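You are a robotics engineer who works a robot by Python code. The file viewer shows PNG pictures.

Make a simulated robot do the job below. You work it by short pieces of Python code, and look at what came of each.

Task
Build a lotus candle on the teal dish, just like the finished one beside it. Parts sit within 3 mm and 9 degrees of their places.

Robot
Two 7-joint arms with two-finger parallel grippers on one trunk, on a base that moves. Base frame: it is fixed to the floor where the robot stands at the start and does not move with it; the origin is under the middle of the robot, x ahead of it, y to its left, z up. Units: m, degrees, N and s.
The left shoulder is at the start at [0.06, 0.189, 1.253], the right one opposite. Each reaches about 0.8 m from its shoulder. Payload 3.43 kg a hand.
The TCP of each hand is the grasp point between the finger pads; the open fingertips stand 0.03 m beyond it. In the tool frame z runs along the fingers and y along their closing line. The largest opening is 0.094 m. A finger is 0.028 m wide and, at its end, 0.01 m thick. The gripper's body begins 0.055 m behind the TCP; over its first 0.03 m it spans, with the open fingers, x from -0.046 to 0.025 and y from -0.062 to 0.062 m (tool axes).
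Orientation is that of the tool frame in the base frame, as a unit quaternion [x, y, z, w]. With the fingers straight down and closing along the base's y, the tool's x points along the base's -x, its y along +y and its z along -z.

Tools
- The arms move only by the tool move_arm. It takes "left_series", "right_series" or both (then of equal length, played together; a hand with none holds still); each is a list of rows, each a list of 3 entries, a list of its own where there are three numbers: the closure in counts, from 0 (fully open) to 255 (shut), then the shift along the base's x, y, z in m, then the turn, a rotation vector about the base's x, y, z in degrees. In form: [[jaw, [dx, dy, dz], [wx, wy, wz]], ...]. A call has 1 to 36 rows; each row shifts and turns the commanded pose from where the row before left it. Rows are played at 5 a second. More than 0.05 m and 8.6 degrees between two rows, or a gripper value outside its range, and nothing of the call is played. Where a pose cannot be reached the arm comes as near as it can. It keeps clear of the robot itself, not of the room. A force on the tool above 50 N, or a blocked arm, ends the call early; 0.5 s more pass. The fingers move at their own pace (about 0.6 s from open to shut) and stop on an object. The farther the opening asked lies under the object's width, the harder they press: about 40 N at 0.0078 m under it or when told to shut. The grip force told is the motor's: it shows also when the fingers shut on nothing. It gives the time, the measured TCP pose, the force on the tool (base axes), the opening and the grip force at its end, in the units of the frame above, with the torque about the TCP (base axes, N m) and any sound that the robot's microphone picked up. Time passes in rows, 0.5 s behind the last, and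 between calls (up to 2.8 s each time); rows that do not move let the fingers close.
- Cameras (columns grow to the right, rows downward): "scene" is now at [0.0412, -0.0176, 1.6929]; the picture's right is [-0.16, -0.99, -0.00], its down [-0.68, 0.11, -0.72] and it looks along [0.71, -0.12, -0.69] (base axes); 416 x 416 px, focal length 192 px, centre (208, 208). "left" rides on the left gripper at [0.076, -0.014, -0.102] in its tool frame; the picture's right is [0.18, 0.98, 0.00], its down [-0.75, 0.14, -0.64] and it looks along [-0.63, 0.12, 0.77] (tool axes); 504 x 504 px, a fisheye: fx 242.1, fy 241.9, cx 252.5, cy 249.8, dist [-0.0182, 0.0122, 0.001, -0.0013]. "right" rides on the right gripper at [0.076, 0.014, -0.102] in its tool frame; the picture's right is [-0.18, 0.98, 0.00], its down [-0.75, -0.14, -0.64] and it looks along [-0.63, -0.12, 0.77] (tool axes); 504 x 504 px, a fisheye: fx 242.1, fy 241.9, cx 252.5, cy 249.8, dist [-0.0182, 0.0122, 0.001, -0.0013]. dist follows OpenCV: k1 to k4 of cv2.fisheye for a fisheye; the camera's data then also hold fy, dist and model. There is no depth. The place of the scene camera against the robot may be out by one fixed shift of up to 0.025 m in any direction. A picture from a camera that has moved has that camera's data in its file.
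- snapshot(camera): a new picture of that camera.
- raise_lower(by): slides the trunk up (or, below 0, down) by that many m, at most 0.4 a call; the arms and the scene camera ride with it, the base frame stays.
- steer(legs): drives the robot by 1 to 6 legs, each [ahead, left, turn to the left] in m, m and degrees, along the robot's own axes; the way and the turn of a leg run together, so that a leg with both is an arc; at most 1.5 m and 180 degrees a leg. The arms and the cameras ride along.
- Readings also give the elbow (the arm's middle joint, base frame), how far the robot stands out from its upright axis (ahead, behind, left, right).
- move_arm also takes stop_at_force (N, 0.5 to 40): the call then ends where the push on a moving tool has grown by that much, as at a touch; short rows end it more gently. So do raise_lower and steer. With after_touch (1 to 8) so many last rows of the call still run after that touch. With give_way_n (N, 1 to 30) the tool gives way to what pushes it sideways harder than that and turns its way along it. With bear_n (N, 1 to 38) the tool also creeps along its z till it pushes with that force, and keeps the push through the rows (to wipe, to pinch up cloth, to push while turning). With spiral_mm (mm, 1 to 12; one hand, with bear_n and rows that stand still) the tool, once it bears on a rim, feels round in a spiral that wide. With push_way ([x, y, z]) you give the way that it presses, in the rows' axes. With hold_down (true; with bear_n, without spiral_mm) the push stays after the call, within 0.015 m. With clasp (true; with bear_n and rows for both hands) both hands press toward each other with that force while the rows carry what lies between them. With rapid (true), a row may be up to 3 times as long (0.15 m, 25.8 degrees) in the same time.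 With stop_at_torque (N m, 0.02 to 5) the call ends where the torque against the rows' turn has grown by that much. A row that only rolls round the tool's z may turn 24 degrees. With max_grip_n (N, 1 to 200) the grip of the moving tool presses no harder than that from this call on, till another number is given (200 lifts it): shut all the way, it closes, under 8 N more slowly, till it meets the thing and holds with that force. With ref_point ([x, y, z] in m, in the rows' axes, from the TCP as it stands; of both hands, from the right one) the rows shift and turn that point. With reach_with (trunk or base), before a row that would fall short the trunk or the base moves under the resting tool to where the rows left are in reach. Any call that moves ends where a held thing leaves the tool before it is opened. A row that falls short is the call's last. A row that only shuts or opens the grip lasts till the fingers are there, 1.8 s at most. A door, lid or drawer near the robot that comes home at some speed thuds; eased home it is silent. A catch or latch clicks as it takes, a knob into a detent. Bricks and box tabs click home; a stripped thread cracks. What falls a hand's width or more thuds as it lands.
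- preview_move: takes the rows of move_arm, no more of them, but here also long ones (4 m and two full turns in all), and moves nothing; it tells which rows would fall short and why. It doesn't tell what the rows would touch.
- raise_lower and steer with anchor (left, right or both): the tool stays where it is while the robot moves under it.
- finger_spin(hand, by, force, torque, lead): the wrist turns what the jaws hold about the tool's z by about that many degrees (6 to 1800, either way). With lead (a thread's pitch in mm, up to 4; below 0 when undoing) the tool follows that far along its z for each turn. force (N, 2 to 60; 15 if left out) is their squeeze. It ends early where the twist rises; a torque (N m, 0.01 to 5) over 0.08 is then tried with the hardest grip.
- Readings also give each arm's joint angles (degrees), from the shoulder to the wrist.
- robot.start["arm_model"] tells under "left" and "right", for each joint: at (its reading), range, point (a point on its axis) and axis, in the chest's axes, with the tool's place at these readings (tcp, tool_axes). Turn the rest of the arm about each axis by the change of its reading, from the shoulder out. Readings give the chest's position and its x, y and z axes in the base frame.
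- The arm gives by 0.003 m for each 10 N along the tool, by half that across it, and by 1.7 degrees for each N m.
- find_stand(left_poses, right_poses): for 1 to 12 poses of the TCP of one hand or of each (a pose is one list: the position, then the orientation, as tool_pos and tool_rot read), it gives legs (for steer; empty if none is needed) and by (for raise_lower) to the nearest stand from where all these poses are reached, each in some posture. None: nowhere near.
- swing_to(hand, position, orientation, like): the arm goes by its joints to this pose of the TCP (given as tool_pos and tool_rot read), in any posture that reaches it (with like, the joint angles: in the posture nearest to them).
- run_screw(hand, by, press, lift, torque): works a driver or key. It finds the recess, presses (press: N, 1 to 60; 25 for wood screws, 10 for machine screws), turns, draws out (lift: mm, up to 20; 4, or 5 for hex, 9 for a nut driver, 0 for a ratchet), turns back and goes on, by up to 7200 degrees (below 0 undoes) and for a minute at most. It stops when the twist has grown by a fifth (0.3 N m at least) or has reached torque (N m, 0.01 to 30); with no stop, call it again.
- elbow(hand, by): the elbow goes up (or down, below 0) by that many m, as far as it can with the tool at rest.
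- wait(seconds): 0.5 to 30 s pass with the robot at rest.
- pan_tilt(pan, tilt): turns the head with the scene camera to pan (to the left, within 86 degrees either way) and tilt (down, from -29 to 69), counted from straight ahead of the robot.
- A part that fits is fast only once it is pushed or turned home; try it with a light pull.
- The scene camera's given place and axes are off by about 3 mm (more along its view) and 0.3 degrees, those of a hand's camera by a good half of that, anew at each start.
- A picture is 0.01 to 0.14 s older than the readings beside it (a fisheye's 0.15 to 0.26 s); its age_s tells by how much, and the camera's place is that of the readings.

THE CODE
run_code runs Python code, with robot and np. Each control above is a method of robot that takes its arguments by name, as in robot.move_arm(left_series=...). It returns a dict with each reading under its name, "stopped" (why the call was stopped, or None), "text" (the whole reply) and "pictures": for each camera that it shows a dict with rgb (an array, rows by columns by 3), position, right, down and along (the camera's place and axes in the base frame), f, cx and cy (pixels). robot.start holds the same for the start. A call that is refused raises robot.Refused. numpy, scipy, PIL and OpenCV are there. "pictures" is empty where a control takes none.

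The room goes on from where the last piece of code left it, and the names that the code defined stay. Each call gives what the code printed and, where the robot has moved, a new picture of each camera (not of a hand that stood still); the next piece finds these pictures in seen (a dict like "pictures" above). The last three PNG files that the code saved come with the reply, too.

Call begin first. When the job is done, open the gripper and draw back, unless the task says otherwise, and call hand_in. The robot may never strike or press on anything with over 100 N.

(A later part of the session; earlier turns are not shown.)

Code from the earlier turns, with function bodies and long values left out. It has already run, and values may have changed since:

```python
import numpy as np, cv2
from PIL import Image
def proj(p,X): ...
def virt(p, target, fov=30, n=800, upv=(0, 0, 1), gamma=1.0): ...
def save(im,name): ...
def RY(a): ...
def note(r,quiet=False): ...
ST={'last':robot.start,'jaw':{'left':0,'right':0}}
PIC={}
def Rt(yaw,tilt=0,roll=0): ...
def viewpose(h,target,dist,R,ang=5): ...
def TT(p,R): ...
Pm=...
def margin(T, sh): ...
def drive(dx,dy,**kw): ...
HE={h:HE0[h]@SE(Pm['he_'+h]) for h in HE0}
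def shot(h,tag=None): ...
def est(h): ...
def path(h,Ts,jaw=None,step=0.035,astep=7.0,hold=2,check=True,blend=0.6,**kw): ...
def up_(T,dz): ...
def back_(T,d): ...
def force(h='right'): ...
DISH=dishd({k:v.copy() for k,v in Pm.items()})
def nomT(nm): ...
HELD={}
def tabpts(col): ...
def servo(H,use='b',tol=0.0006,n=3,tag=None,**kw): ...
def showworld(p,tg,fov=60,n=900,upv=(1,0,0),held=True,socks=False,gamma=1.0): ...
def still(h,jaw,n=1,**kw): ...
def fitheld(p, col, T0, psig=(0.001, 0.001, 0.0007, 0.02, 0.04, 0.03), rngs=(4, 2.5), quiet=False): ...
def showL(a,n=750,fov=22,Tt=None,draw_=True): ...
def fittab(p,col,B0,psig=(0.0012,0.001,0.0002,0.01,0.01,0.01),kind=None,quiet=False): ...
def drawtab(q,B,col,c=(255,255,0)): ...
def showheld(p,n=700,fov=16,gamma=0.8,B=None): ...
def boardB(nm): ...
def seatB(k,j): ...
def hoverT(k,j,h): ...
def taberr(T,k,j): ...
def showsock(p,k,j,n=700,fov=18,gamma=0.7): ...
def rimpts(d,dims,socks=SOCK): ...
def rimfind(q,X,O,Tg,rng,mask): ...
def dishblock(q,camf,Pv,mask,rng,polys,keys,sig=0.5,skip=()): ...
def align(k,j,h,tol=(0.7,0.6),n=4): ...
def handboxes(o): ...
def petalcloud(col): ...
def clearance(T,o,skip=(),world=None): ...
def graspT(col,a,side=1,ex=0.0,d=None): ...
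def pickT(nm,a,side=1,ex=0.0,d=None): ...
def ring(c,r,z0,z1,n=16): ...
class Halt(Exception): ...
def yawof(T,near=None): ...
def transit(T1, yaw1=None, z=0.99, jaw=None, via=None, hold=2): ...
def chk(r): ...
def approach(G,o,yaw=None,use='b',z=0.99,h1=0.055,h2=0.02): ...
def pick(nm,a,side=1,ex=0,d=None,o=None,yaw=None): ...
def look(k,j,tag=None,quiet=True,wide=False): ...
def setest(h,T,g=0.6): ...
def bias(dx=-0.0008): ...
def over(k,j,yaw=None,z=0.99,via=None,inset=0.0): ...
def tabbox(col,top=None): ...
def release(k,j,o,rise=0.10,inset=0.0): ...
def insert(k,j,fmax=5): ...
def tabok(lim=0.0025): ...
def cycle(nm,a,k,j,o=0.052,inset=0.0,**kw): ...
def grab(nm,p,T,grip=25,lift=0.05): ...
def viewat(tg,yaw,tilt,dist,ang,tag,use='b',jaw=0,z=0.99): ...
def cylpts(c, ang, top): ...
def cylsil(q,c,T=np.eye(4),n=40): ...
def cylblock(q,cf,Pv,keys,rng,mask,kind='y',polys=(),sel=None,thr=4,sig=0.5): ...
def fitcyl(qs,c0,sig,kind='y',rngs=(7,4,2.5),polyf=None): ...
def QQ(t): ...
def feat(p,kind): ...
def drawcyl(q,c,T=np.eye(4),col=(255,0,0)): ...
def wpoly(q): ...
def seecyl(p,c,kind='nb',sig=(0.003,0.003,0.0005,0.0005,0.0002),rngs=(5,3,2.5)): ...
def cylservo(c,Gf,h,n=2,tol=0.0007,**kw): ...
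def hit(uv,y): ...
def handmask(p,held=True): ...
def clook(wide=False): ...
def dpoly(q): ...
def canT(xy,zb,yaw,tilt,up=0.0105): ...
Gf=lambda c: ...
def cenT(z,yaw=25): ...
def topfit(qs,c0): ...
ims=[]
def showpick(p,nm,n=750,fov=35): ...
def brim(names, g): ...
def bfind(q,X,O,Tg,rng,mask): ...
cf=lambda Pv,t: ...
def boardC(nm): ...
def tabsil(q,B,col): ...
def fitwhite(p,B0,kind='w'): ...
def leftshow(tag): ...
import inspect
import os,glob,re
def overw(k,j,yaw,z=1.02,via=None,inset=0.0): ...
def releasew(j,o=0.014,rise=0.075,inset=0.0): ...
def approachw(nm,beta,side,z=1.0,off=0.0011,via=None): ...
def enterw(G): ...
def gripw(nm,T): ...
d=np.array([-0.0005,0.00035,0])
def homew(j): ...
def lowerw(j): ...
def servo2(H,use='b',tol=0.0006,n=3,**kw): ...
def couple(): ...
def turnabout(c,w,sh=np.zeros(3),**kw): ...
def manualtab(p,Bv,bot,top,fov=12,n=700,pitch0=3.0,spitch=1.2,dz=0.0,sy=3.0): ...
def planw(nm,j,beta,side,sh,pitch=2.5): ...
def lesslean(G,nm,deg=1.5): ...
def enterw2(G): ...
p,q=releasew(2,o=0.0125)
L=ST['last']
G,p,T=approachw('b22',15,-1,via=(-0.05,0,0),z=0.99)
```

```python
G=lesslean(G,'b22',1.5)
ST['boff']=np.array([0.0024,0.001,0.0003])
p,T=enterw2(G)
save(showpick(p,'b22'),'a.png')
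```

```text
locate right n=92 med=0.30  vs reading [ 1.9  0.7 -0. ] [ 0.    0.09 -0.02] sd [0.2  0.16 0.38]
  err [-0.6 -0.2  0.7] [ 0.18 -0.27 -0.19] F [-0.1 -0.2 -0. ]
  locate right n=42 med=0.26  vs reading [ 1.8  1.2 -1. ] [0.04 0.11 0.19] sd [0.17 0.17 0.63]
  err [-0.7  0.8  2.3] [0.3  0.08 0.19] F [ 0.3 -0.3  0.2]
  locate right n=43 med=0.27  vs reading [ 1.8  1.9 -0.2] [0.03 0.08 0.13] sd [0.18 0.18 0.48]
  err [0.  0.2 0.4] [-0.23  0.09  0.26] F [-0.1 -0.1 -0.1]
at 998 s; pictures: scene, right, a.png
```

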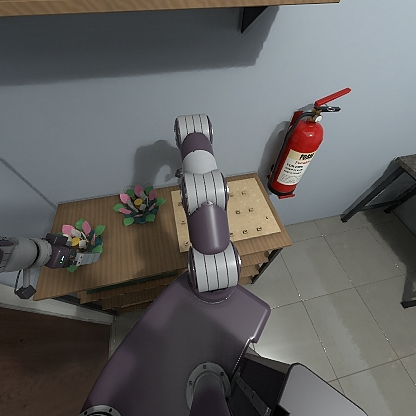

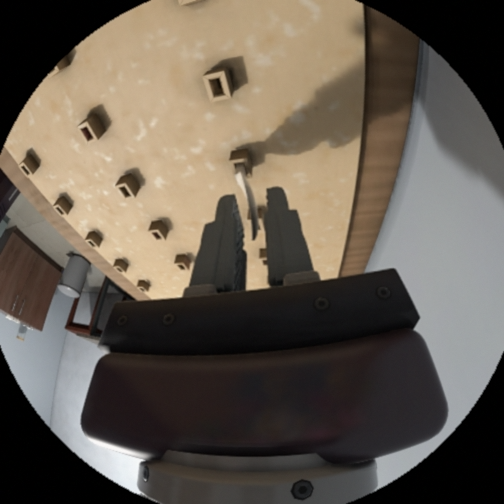

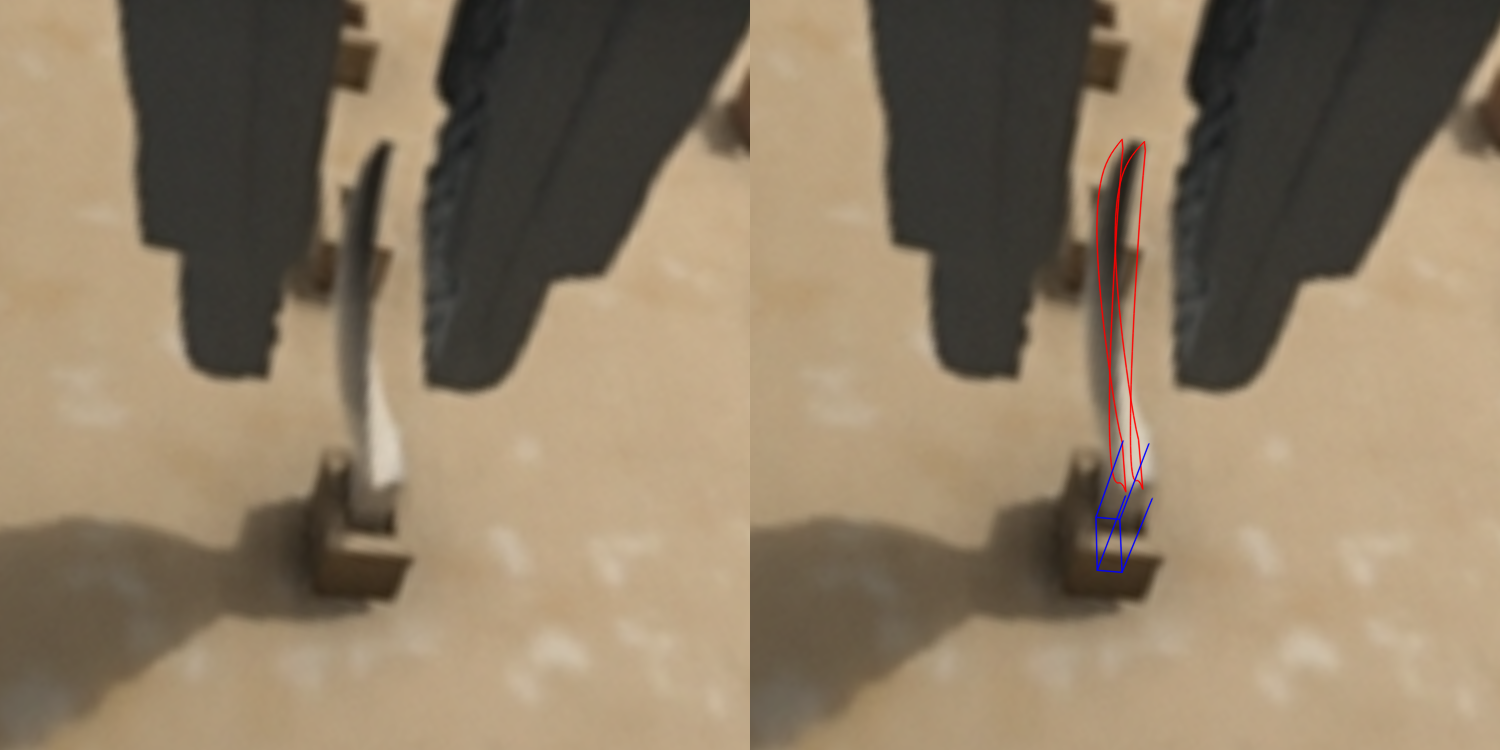

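```python
p=gripw('b22',T)
HELD['B']=HELD['B0']@TT([0.0,0,0],RY(1.5))
save(showheld(p,fov=12),'a.png')
```

```text
width 0.0038 F [-0.9  0.2 -0. ] tq [0.0, 0.07, 0.01]
  moved [-1.  -0.2  0.4] [0.01 0.09 0.06]
  lift None [-0.   0.1 -0.2] [0.01, -0.01, 0.01]
  tab n=10 med=0.19 [ 0.82  1.06 -0.03] [-0. -0. -0.] bias px [0.01] sd [0.35 0.61 0.2 ]
  width 0.0038
at 1005 s; pictures: scene, right, a.png
```

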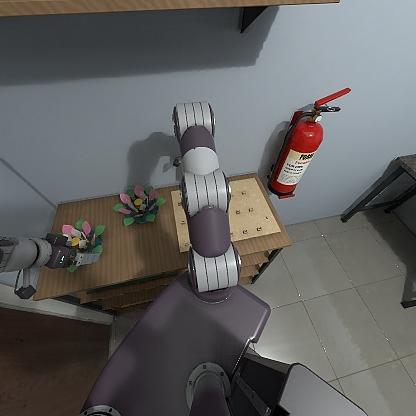

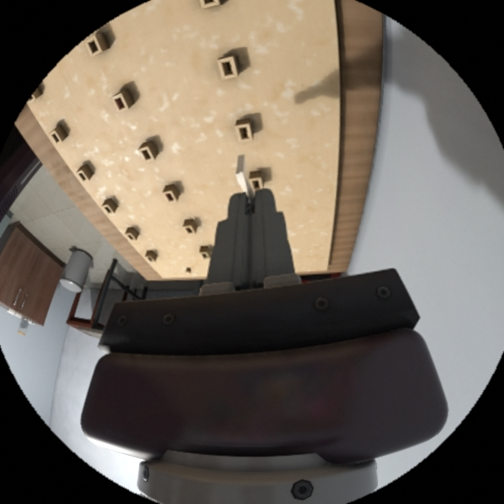

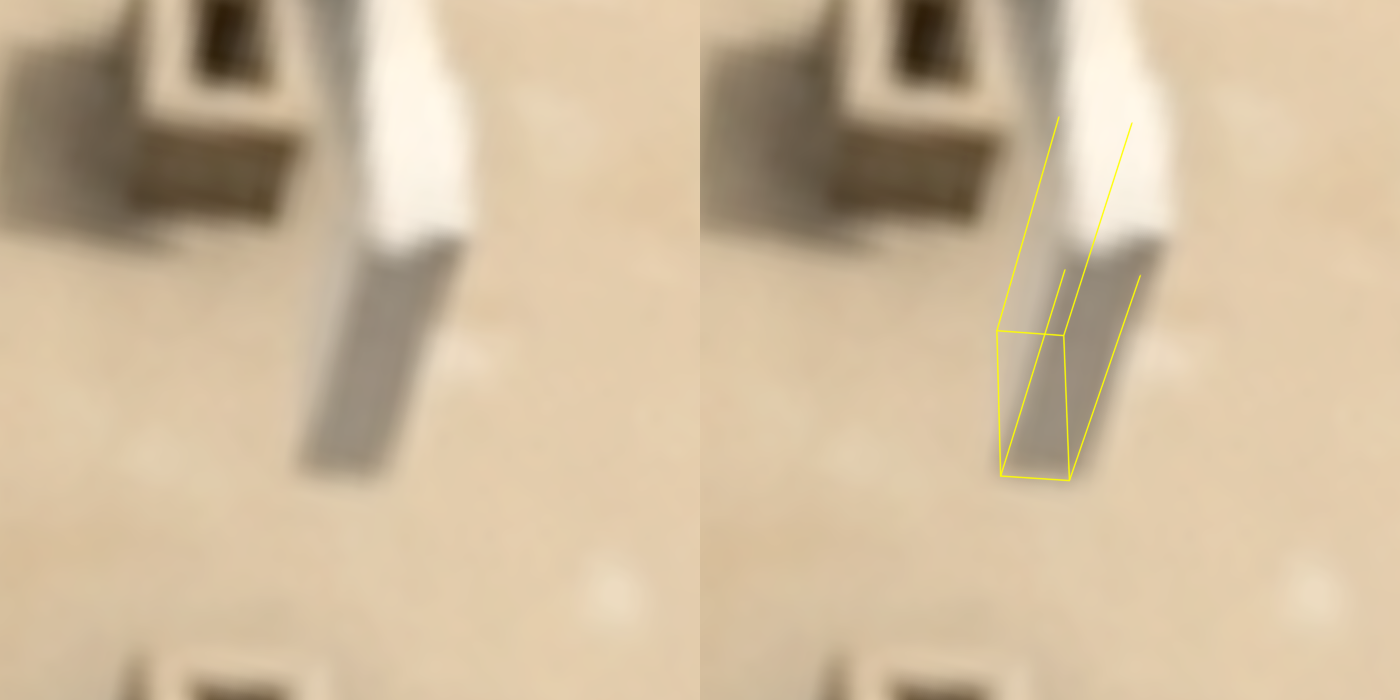

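```python
HELD['B']=manualtab(p,HELD['B'].copy(),(341,477),(417,245),pitch0=1.5)
U=est('right'); U[:3,3]=[0.62,-0.30,1.03]; chk(path('right',[up_(est('right'),0.02),U],hold=2))
print(ST['last']['head pan, tilt'])
hp=ST['last']['head pan, tilt']
note(robot.pan_tilt(pan=45,tilt=66)); s=shot('scene','leftfloor')
from PIL import Image, ImageDraw
cam=s['cam'] if 'cam' in s else s
im=Image.fromarray(cam['rgb']).resize((1040,1040),Image.BICUBIC); d=ImageDraw.Draw(im)
for y,c in ((0.2,'yellow'),(0.3,'orange'),(0.4,'red')):
    U=proj(cam,np.array([[x,y,0.0] for x in np.linspace(-0.5,0.8,20)]))*2.5; d.line([tuple(u) for u in U],fill=c)
for x,c in ((0.08,'cyan'),(0.45,'blue')):
    U=proj(cam,np.array([[x,y,0.0] for y in np.linspace(-0.5,0.6,20)]))*2.5; d.line([tuple(u) for u in U],fill=c)
im.save('a.png')
```

```text
[-0.38 -0.09  1.56] [-0.    0.    0.05  0.05 -0.03]
[-55.0, 54.9]
Traceback (most recent call last):
  File "code150", line 6, in <module>
    note(robot.pan_tilt(pan=45,tilt=66)); s=shot('scene','leftfloor')
                                            ~~~~^^^^^^^^^^^^^^^^^^^^^
KeyError: 'scene_tool_pos'
at 1009 s; pictures: scene, right
```

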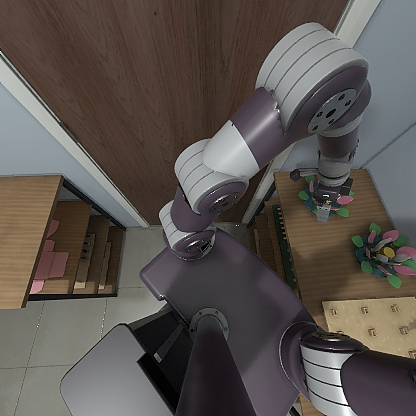

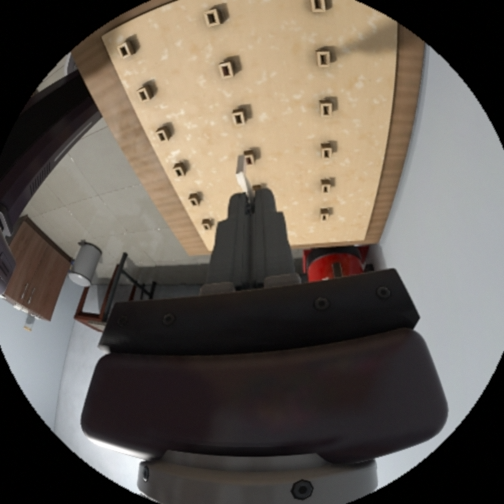

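```python
from PIL import Image, ImageDraw
cam=seen['scene']
def pj(cam,X):
    Y=np.asarray(X)-np.array(cam['position']); z=Y@np.array(cam['along'])
    return np.c_[cam['cx']+cam['f']*(Y@np.array(cam['right']))/z,cam['cy']+cam['f']*(Y@np.array(cam['down']))/z]
def bp(cam,u,v,z):
    d=np.array(cam['along'])+np.array(cam['right'])*(u-cam['cx'])/cam['f']+np.array(cam['down'])*(v-cam['cy'])/cam['f']; o=np.array(cam['position']); return o+d*(z-o[2])/d[2]
im=Image.fromarray(cam['rgb']).resize((1040,1040),Image.BICUBIC); d=ImageDraw.Draw(im)
for y,c in ((0.2,'yellow'),(0.3,'orange'),(0.4,'red')):
    U=pj(cam,np.array([[x,y,0.0] for x in np.linspace(-0.9,0.8,20)]))*2.5; d.line([tuple(u) for u in U],fill=c)
for x,c in ((0.08,'cyan'),(0.45,'blue'),(-0.3,'green')):
    U=pj(cam,np.array([[x,y,0.0] for y in np.linspace(-0.5,0.6,20)]))*2.5; d.line([tuple(u) for u in U],fill=c)
im.save('a.png')
print(bp(cam,150,226,0),bp(cam,124,228,0),bp(cam,117,296,0),bp(cam,62,176,0.81),bp(cam,25,308,0.81),cam['position'])
```

```text
[-0.4527  0.4013  0.    ] [-0.6726  0.3861  0.    ] [-0.6371 -0.142   0.    ] [-0.6359  0.3749  0.81  ] [-0.6031 -0.173   0.81  ] [ 0.0406 -0.1352  1.5685]
at 1009 s; pictures: a.png
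```

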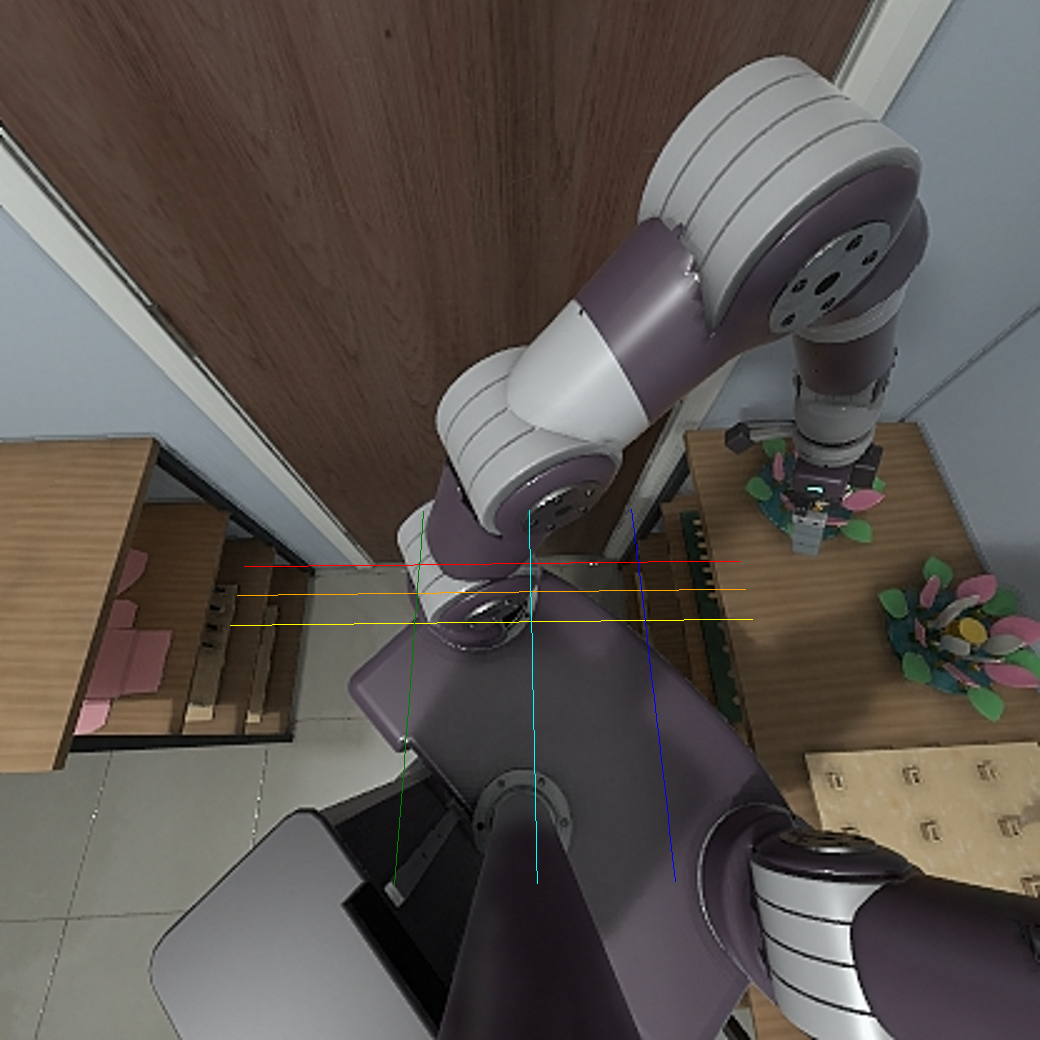

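```python
note(robot.pan_tilt(pan=-55,tilt=55))
r=drive(0,0.16,anchor='left'); print(r.get('stopped'),r['left_elbow'],r['left_tool_pos'],r['right_tool_pos'],r['right_grip_width'])
th=np.radians(r['robot x, y, heading'][2]); sh=np.array(r['robot x, y, heading'][:2])+np.array([[np.cos(th),-np.sin(th)],[np.sin(th),np.cos(th)]])@[0.06,-0.189]; print(sh)
for h in (0.085,0.04,0.02,0.0,-0.0143): print(h,clearance(hoverT(0,0,h),0.004), clearance(hoverT(0,0,h),0.013),np.round(margin(hoverT(0,0,h),sh),3))
```

```text
[0.0847, -0.0059, 44.8] [0.0844, -0.0042, 1.1616]
None [0.143, 0.1692, 1.4377] [0.4032, 0.1204, 1.0492] [0.6206, -0.1411, 1.0307] 0.0038
[ 0.2605 -0.0977]
0.085 gap 73.8 (d01/f) wall 23.0 floor 150.1 gap 73.8 (d01/f) wall 23.0 floor 149.8 [0.029 1.377]
0.04 gap 35.5 (d01/f) wall 23.0 floor 105.1 gap 35.2 (d01/f) wall 23.0 floor 104.8 [0.029 1.332]
0.02 gap 23.0 (d05/f) wall 23.0 floor 85.1 gap 22.2 (d05/f) wall 23.0 floor 84.8 [0.029 1.312]
0.0 gap 13.6 (d05/f) wall 23.0 floor 65.1 gap 13.6 (d05/f) wall 23.0 floor 64.8 [0.029 1.292]
-0.0143 gap 8.9 (cup/f) wall 23.0 floor 50.8 gap 4.7 (cup/f) wall 23.0 floor 50.5 [0.029 1.277]
at 1014 s; pictures: scene, right
```

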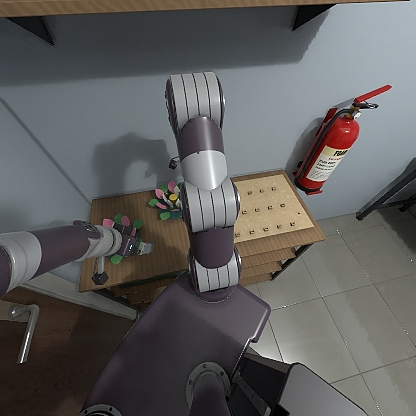

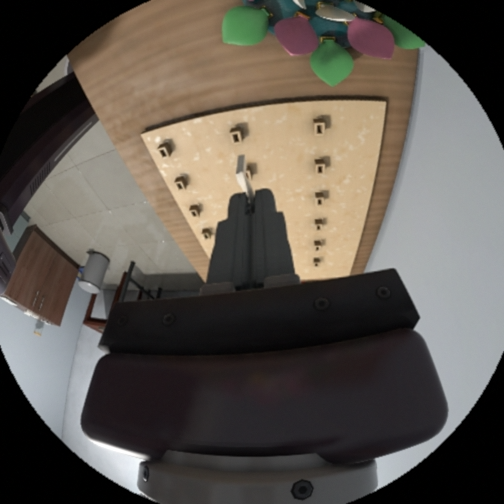

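```python
H=hoverT(0,0,0.08); H[0,3]-=0.03
r=transit(H,-60,z=1.0,hold=4); print('  joints',r['right_joint angles'],r['chest position'],r['right_elbow'])
p,T,e=look(0,0,quiet=False,wide=True)
save(showsock(p,0,0,fov=35),'a.png'); save(showheld(p,fov=12),'c.png')
```

```text
joints [22.6, 40.7, 9.7, 84.5, -20.5, 48.4, 95.4] [0.0842, -0.0034, 1.1618] [0.4857, -0.0072, 1.3585]
  locate right n=513 med=0.24  vs reading [0.7 1.  0.8] [ 0.11 -0.09 -0.1 ] sd [0.25 0.27 0.25]
  tab at [-24.99  14.44  79.82] [-0.  -0.3 -0.1] F [ 0.1 -0.3  0.1]
at 1017 s; pictures: scene, right, a.png, c.png
```

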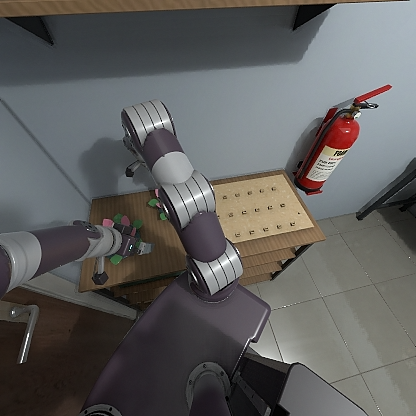

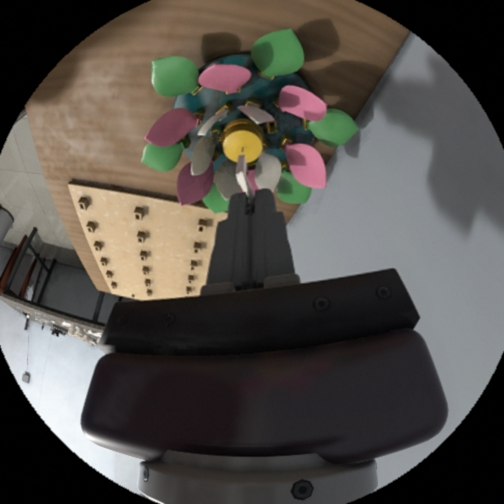

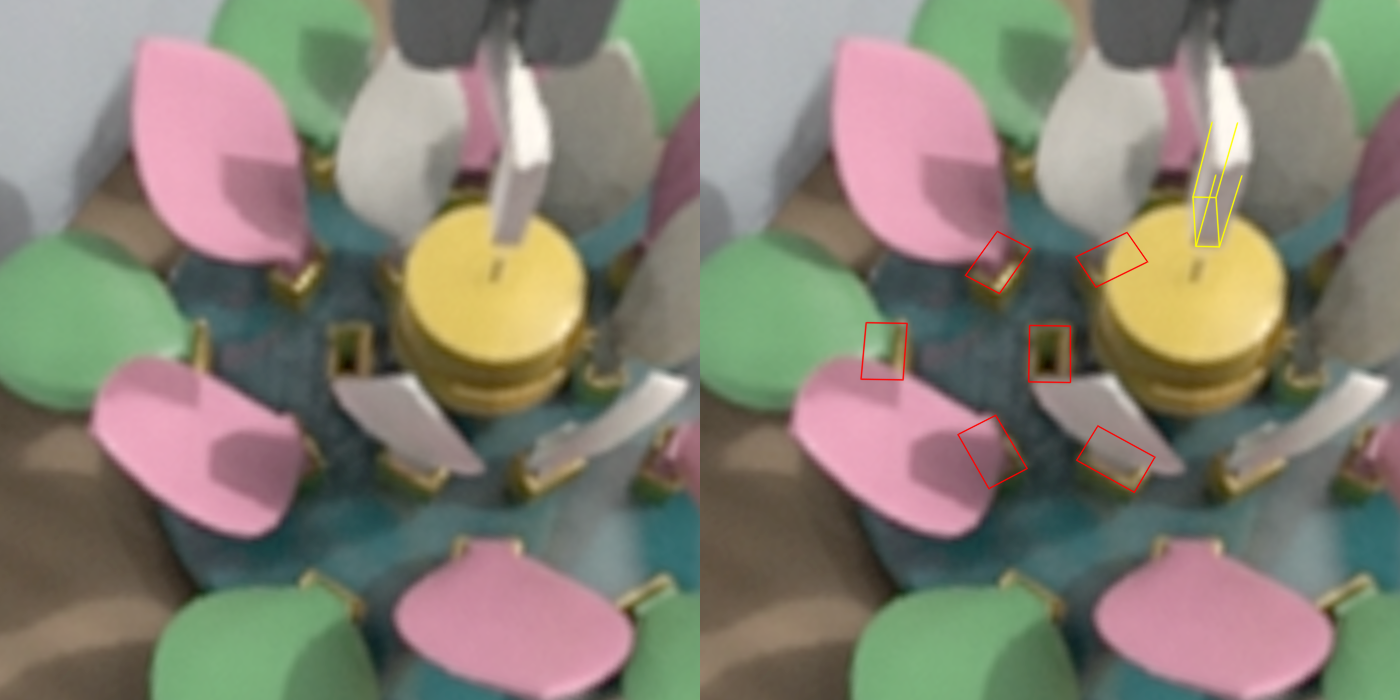

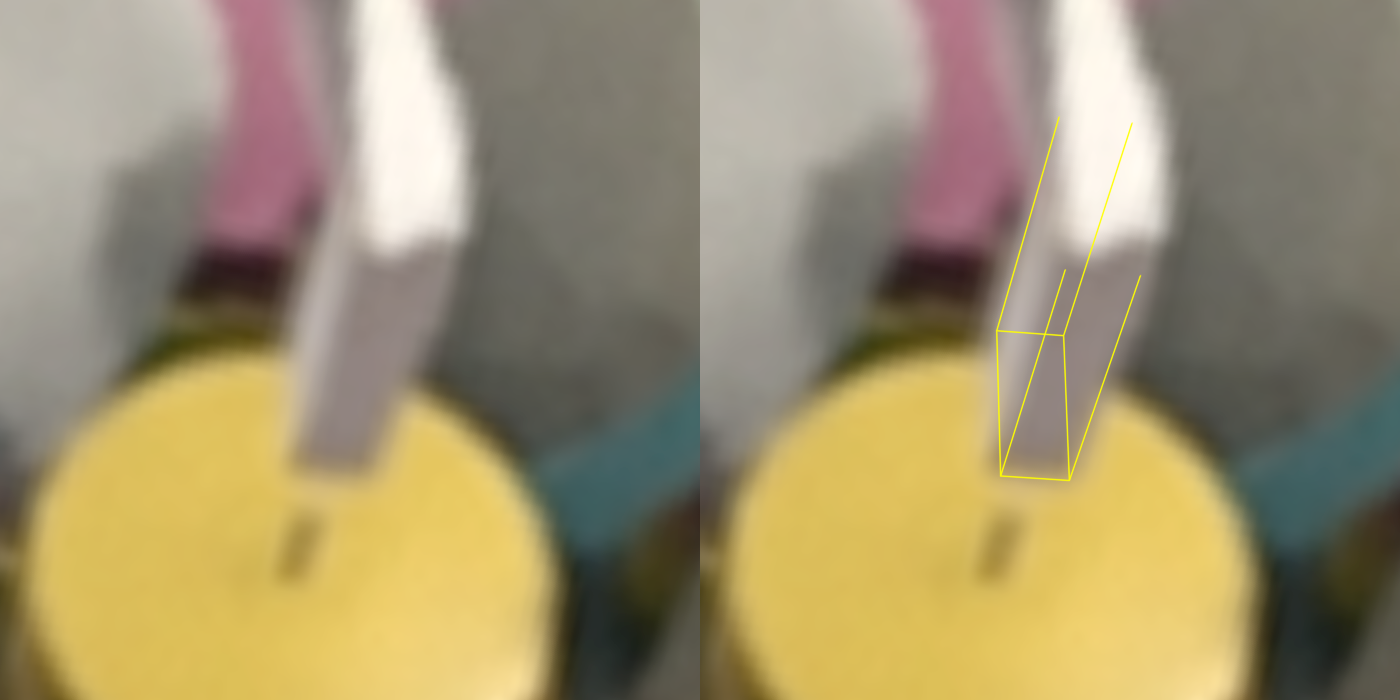

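```python
chk(path('right',[hoverT(0,0,0.075)],step=0.005,hold=3,stop_at_force=4)); p,T,e=look(0,0); print(ST['last']['right_joint angles'])
p,T,e=lowerw(0); print(ST['last']['right_joint angles'])
save(showsock(p,0,0,fov=24),'a.png')
```

```text
tab at [ 1.88  0.01 75.66] [ 0.1 -0.2 -0. ] F [-0.   0.3 -0.1]
[23.8, 47.1, 7.1, 76.2, -19.3, 52.6, 92.3]
  tab at [ 1.9   0.04 34.24] [ 0.  0. -0.] F [-0.3 -0.4 -0.2]
  tab at [ 1.09 -0.24 11.74] [0.1 0.1 0. ] F [ 0.5 -0.4  0. ]
  tab at [0.77 0.69 3.42] [0.1 0.1 0. ] F [ 0.2  0.2 -0.4]
[23.7, 54.1, 10.4, 73.6, -21.6, 45.5, 95.8]
at 1025 s; pictures: scene, right, a.png
```

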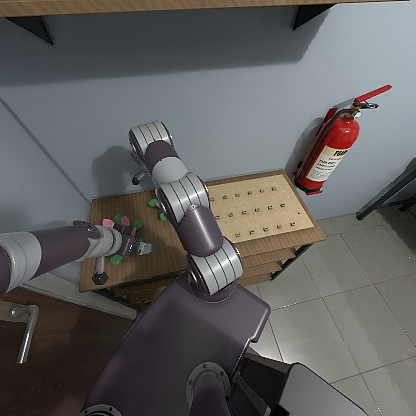

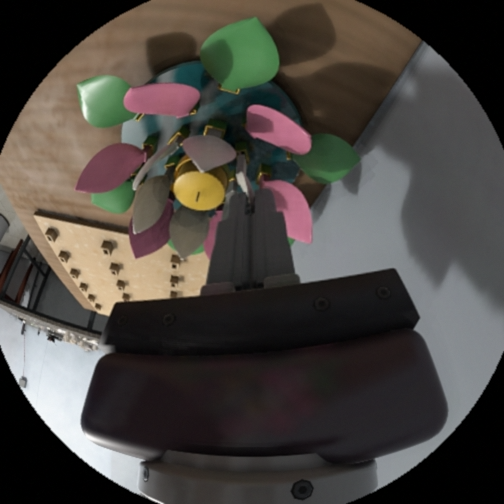

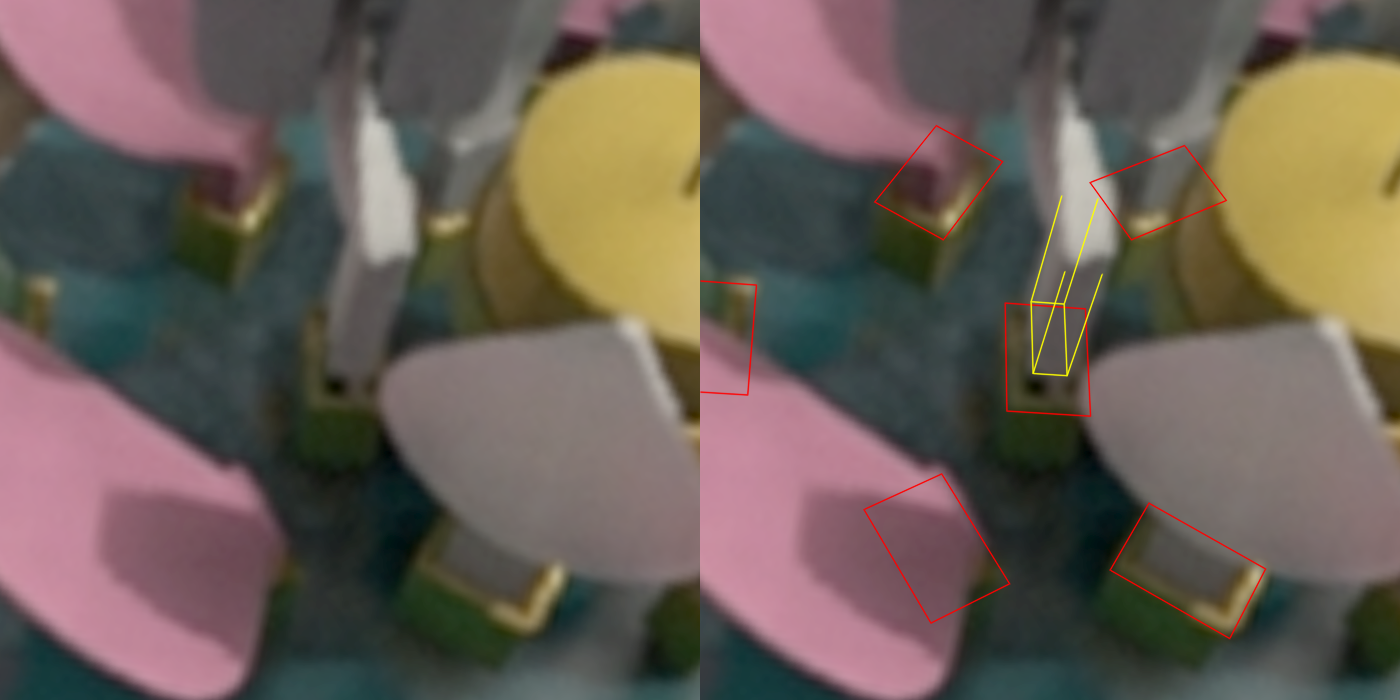

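```python
p,T,e=insert(0,0)
if force()[2]<4.5: p,T,e=homew(0)
save(showsock(p,0,0,fov=28),'a.png')
print(clearance(est('right'),0.004),clearance(est('right'),0.013))
```

```text
tab at [ 0.73 -0.12  1.06] [0.2 0.1 0. ] F [ 0.2  0.2 -0.2]
  tab at [ 0.03  0.16 -6.95] [ 0.2 -0.1  0.1] F [0.8 0.9 0.3]
STOPPED: stopped in row 16 (right hand): the force on the tool changed by as much as was asked; the commanded pose now lies on the row's line, as far along as the tool got
  tab at [  0.38   0.16 -13.97] [-0.   0.1  0.1] F [-1.7 -0.2  1.5]
  held n=6 med=0.11 [-0.7  0.2  0. ] [0.  0.5 0.3] sd [0.5 0.6 0.6] [1.1 1.4 1.5]
  tab at [  0.24  -0.24 -13.94] [0.1 0.1 0.1] F [-0.4  0.6  1.1]
  went 0.14 None [0.02, 0.02, -0.01]
gap 9.0 (cup/f) wall 22.9 floor 50.8 gap 4.8 (cup/f) wall 22.9 floor 50.5
at 1035 s; pictures: scene, right, a.png
```

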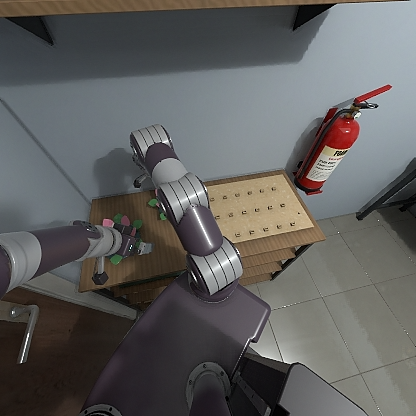

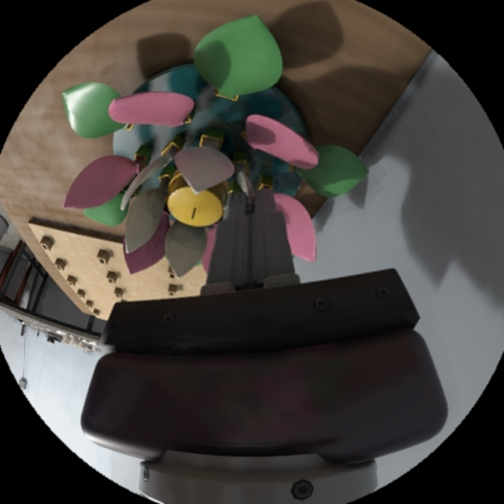

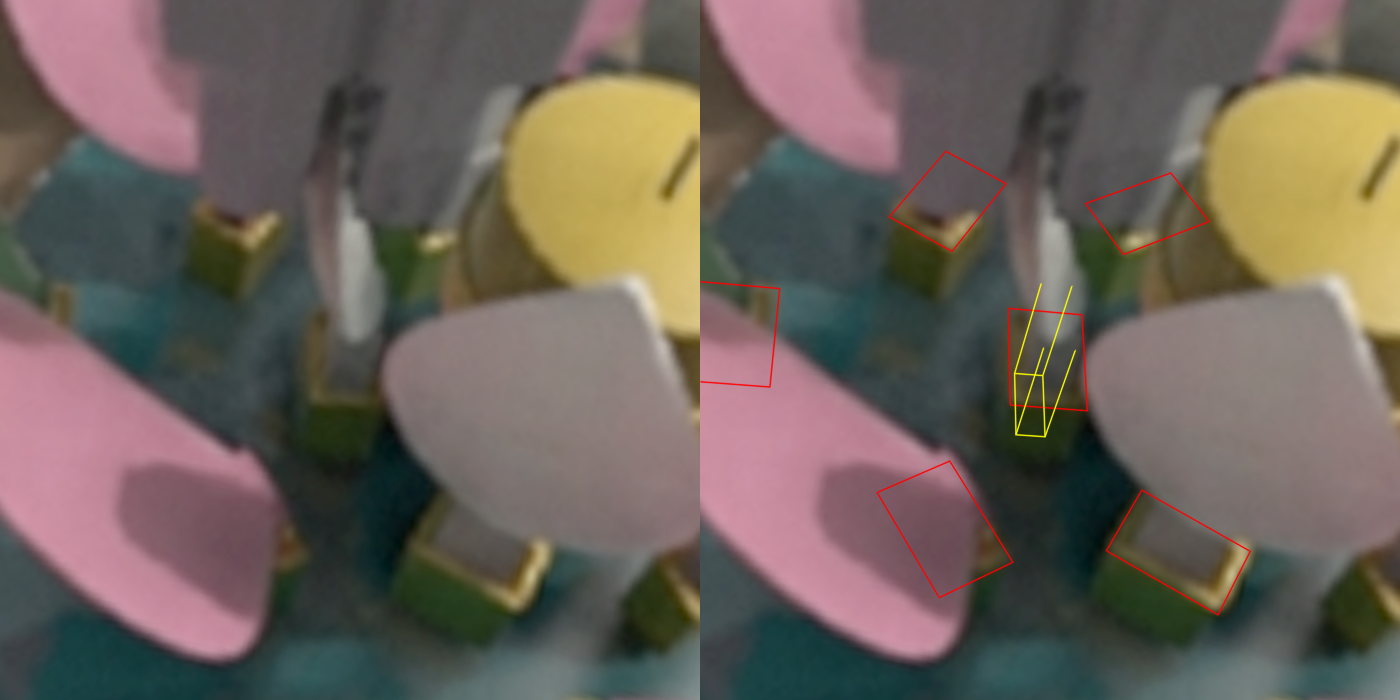

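```python
p,q=releasew(0,o=0.0125,inset=0.025)
save(showworld(q,np.r_[DISH['c'],0.86],fov=60),'a.png')
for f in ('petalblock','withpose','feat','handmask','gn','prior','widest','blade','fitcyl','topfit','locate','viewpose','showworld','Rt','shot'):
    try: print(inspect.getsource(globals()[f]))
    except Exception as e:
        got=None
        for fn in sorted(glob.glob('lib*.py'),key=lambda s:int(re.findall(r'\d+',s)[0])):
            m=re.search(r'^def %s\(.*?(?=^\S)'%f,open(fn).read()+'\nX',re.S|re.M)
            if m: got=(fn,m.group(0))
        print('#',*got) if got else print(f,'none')
print({k:np.round(v,4) for k,v in Pm.items() if len(k)<6 and not re.match(r'.*\d',k)})
```

```text
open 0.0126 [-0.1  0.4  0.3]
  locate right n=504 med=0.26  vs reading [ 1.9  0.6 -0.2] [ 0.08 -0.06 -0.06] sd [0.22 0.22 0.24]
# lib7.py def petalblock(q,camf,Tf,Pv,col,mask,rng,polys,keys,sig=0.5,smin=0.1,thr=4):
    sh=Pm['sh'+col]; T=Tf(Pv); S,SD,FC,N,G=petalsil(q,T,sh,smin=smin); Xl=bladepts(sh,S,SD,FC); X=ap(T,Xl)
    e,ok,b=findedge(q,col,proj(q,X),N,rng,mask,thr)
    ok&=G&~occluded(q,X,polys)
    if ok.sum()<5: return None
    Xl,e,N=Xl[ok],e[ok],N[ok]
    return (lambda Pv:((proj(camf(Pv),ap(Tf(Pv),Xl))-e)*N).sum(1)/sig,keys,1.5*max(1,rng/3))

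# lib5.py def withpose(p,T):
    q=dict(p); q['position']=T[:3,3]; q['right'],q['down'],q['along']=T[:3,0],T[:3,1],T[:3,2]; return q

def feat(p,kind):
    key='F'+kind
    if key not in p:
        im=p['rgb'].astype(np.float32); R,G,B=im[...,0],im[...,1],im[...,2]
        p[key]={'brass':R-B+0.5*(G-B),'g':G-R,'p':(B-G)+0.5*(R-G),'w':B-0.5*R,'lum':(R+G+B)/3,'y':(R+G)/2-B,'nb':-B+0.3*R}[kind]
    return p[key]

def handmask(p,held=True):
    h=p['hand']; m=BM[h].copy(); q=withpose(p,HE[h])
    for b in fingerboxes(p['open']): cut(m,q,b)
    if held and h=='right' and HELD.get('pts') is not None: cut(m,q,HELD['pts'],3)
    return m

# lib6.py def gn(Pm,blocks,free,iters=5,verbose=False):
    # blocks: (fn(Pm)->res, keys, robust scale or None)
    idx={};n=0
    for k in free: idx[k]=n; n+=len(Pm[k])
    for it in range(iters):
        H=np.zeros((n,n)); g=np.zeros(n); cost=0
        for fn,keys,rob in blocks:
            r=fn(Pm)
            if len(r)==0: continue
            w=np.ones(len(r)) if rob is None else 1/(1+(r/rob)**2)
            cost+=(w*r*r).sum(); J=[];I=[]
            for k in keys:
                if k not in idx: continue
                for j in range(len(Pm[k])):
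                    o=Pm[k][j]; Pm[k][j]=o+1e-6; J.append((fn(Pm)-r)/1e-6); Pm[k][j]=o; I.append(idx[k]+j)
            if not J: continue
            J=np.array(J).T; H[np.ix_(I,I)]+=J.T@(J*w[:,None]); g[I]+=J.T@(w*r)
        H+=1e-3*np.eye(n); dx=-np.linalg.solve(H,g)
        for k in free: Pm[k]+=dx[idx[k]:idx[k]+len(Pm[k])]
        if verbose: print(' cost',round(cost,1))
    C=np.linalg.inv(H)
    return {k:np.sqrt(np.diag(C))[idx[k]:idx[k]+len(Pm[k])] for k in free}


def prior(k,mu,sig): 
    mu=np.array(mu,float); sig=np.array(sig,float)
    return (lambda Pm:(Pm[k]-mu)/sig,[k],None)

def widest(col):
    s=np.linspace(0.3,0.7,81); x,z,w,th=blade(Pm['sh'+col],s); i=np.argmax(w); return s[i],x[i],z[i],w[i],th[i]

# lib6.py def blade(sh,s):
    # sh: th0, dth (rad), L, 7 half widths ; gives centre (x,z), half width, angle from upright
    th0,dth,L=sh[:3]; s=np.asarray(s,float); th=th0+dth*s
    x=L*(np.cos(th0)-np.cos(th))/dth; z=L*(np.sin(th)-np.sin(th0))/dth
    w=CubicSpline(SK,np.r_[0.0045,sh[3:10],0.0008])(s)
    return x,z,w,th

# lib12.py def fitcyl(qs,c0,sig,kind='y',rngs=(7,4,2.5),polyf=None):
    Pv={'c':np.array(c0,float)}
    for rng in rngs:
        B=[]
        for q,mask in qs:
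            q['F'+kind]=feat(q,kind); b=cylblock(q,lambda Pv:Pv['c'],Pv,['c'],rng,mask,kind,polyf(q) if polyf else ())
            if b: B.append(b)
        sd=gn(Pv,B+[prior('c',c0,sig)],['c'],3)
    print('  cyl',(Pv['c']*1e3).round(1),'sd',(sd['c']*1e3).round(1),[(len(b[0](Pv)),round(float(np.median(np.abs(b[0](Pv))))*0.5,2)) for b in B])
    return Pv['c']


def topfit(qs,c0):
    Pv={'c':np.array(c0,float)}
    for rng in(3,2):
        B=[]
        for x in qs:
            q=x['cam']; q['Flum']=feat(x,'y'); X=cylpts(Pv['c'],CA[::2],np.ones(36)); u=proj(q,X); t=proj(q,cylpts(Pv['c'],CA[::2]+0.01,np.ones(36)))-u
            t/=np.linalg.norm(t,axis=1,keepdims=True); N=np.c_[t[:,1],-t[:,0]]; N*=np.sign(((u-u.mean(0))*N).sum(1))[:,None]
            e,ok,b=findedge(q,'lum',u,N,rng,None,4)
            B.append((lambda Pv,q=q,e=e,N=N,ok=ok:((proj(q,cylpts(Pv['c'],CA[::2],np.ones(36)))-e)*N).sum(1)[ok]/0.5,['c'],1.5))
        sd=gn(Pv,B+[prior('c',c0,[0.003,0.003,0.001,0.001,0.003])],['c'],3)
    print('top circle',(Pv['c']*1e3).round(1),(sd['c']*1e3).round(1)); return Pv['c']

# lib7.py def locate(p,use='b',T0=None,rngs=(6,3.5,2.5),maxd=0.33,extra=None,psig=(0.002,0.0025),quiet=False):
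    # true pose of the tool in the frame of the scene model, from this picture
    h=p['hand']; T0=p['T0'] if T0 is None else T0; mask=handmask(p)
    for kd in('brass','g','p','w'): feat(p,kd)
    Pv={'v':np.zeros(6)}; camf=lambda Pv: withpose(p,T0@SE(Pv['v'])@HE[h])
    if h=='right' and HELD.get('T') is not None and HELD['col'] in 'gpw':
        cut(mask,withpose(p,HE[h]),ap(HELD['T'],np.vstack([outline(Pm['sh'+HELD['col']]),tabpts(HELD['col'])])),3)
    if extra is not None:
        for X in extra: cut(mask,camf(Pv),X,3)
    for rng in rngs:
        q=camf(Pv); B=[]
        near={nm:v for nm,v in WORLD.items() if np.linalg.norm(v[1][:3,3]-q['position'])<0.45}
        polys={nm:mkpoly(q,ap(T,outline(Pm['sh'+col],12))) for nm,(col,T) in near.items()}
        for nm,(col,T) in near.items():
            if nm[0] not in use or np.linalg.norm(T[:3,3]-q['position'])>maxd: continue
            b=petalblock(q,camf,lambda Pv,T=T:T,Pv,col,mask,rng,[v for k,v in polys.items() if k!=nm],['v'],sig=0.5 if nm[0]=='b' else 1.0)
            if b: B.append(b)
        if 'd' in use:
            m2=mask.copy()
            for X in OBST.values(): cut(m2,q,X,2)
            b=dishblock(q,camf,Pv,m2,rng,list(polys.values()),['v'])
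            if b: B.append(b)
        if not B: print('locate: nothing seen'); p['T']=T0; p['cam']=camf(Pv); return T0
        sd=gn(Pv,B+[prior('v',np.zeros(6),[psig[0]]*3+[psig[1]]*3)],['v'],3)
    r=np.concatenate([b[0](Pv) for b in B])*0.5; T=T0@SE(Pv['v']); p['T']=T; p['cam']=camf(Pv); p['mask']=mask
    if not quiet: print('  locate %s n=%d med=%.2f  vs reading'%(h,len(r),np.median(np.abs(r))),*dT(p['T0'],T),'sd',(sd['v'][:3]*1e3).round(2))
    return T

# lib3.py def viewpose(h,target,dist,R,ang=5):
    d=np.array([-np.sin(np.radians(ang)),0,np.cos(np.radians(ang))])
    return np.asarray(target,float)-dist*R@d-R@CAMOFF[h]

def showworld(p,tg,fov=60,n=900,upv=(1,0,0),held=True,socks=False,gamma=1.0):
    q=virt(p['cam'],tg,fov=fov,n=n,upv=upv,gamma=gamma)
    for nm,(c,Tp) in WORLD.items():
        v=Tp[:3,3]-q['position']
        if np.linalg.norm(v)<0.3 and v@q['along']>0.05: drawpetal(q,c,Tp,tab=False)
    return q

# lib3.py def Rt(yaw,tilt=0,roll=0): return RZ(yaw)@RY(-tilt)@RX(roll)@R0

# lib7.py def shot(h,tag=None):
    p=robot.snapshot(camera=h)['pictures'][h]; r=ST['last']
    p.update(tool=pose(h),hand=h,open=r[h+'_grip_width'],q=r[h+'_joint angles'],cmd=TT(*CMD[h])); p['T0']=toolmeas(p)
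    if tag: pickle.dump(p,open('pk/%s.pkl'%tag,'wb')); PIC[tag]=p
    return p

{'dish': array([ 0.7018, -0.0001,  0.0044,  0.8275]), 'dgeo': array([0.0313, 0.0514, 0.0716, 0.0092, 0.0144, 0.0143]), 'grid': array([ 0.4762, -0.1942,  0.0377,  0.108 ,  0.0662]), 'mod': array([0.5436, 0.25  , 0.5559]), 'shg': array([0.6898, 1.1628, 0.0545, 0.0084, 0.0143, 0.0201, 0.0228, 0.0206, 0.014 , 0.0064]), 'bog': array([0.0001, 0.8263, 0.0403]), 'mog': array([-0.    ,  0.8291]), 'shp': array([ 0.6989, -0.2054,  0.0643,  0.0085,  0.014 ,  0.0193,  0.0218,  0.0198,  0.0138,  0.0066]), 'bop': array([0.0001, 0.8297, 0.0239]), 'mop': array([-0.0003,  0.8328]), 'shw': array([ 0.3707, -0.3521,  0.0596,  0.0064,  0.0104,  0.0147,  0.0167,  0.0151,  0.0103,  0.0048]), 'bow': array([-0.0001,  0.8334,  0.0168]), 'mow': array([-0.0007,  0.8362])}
at 1039 s; pictures: scene, right, a.png
```

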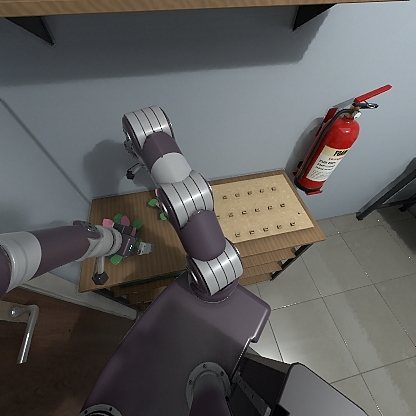

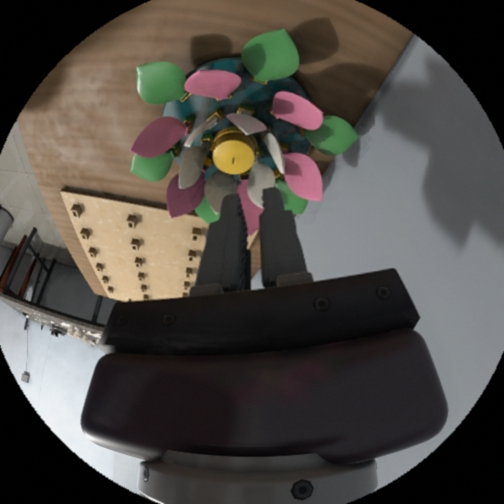

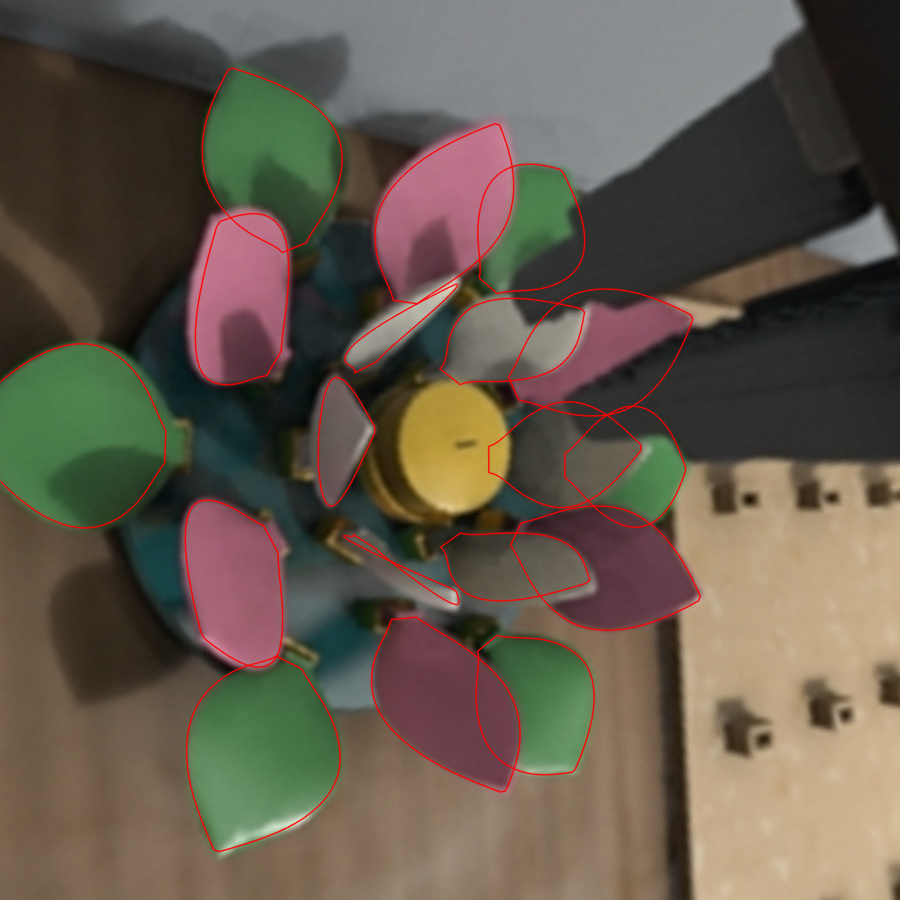

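```python
tg=np.r_[DISH['c'],0.86]
VIEWS=[(-60,5,0.21,8),(-25,20,0.22,8),(0,-10,0.21,10),(10,35,0.22,8),(45,20,0.22,8),(85,0,0.21,8)]
for yaw,tilt,dist,ang in VIEWS:
    R=Rt(yaw,tilt); T=TT(viewpose('right',tg,dist,R,ang),R); print(yaw,tilt,T[:3,3].round(3),clearance(T,0.094),np.round(margin(T,sh),3),(T@HE['right'])[:3,3].round(3))
```

```text
-60 5 [ 0.708 -0.039  0.97 ] gap 44.6 (d05/f) wall 48.6 floor 125.5 [0.094 1.338] [0.677 0.04  1.065]
-25 20 [ 0.699 -0.014  0.984] gap 58.1 (d01/f) wall 73.2 floor 138.4 [0.177 1.292] [0.608 0.043 1.055]
0 -10 [ 0.759 -0.014  0.956] gap 34.8 (d00/f) wall -24.5 floor 111.4 [-0.037  1.361] [ 0.702 -0.001  1.07 ]
10 35 [ 0.675 -0.019  0.981] gap 53.4 (d02/f) wall 106.5 floor 135.3 [0.288 1.168] [ 0.554 -0.027  1.021]
45 20 [ 0.714 -0.008  0.984] gap 56.5 (d02/f) wall 48.2 floor 138.4 [0.164 1.288] [ 0.629 -0.074  1.055]
85 0 [0.72  0.045 0.966] gap 42.4 (d02/f) wall 33.3 floor 123.0 [0.052 1.343] [ 0.7   -0.029  1.068]
at 1039 s; pictures: none, as the robot has not moved
```

```python
U=est('right'); U[:3,3]+=[-0.03,-0.01,0.03]; chk(path('right',[U],hold=0)); still('right',0,3)
FIN=[]
for i,(yaw,tilt,dist,ang) in enumerate([(-60,5,0.215,8),(-25,20,0.22,8),(10,35,0.22,8),(45,20,0.22,8),(80,5,0.215,6)]):
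    FIN.append(viewat(tg,yaw,tilt,dist,ang,'fin%d'%i,use='d',jaw=0,z=0.99))
ims=[virt(x['cam'],tg,fov=62,n=520,upv=(1,0,0.3),gamma=0.8)['rgb'] for x in FIN]
save(np.vstack([np.hstack(ims[:3]),np.hstack(ims[3:]+[ims[0]*0])]),'a.png')
```

```text
fin0 [ 0.7078 -0.0384  0.9745] gap 49.5 (d05/f) wall 49.2 floor 130.4
  locate right n=590 med=0.22  vs reading [ 0.9  0.7 -0.7] [-0.07 -0.06 -0.18] sd [0.22 0.22 0.2 ]
fin1 [ 0.6986 -0.014   0.9844] gap 58.1 (d01/f) wall 73.2 floor 138.4
  locate right n=546 med=0.22  vs reading [ 0.9 -0.  -0. ] [-0.11 -0.03 -0.16] sd [0.22 0.24 0.22]
fin2 [ 0.6754 -0.0189  0.9809] gap 53.4 (d02/f) wall 106.5 floor 135.3
  locate right n=534 med=0.28  vs reading [ 1.9  0.5 -0. ] [-0.12 -0.03 -0.22] sd [0.18 0.22 0.23]
fin3 [ 0.7139 -0.0078  0.9844] gap 56.5 (d02/f) wall 48.2 floor 138.4
  locate right n=562 med=0.24  vs reading [0.5 0.3 0.1] [-0.25 -0.04 -0.21] sd [0.22 0.23 0.21]
fin4 [0.7232 0.0404 0.9761] gap 51.9 (d02/f) wall 29.6 floor 132.0
Traceback (most recent call last):
  File "code158", line 5, in <module>
    FIN.append(viewat(tg,yaw,tilt,dist,ang,'fin%d'%i,use='d',jaw=0,z=0.99))
               ~~~~~~^^^^^^^^^^^^^^^^^^^^^^^^^^^^^^^^^^^^^^^^^^^^^^^^^^^^^
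  File "code78", line 5, in viewat
    transit(T,yaw,jaw=jaw,hold=3,z=z); p=shot('right',tag); setest('right',locate(p,use)); return p
    ~~~~~~~^^^^^^^^^^^^^^^^^^^^^^^^^^
RuntimeError: preview: right hand would fall short: row 6, 7 (row 6: joint 3, 5 at its end (1 is at the shoulder); short by 0.009 m and 7.0 degrees; another posture of the arm reaches the last pose; with reach_with the robot looks for a place from which the rows are in reach)
at 1049 s; pictures: scene, right
```

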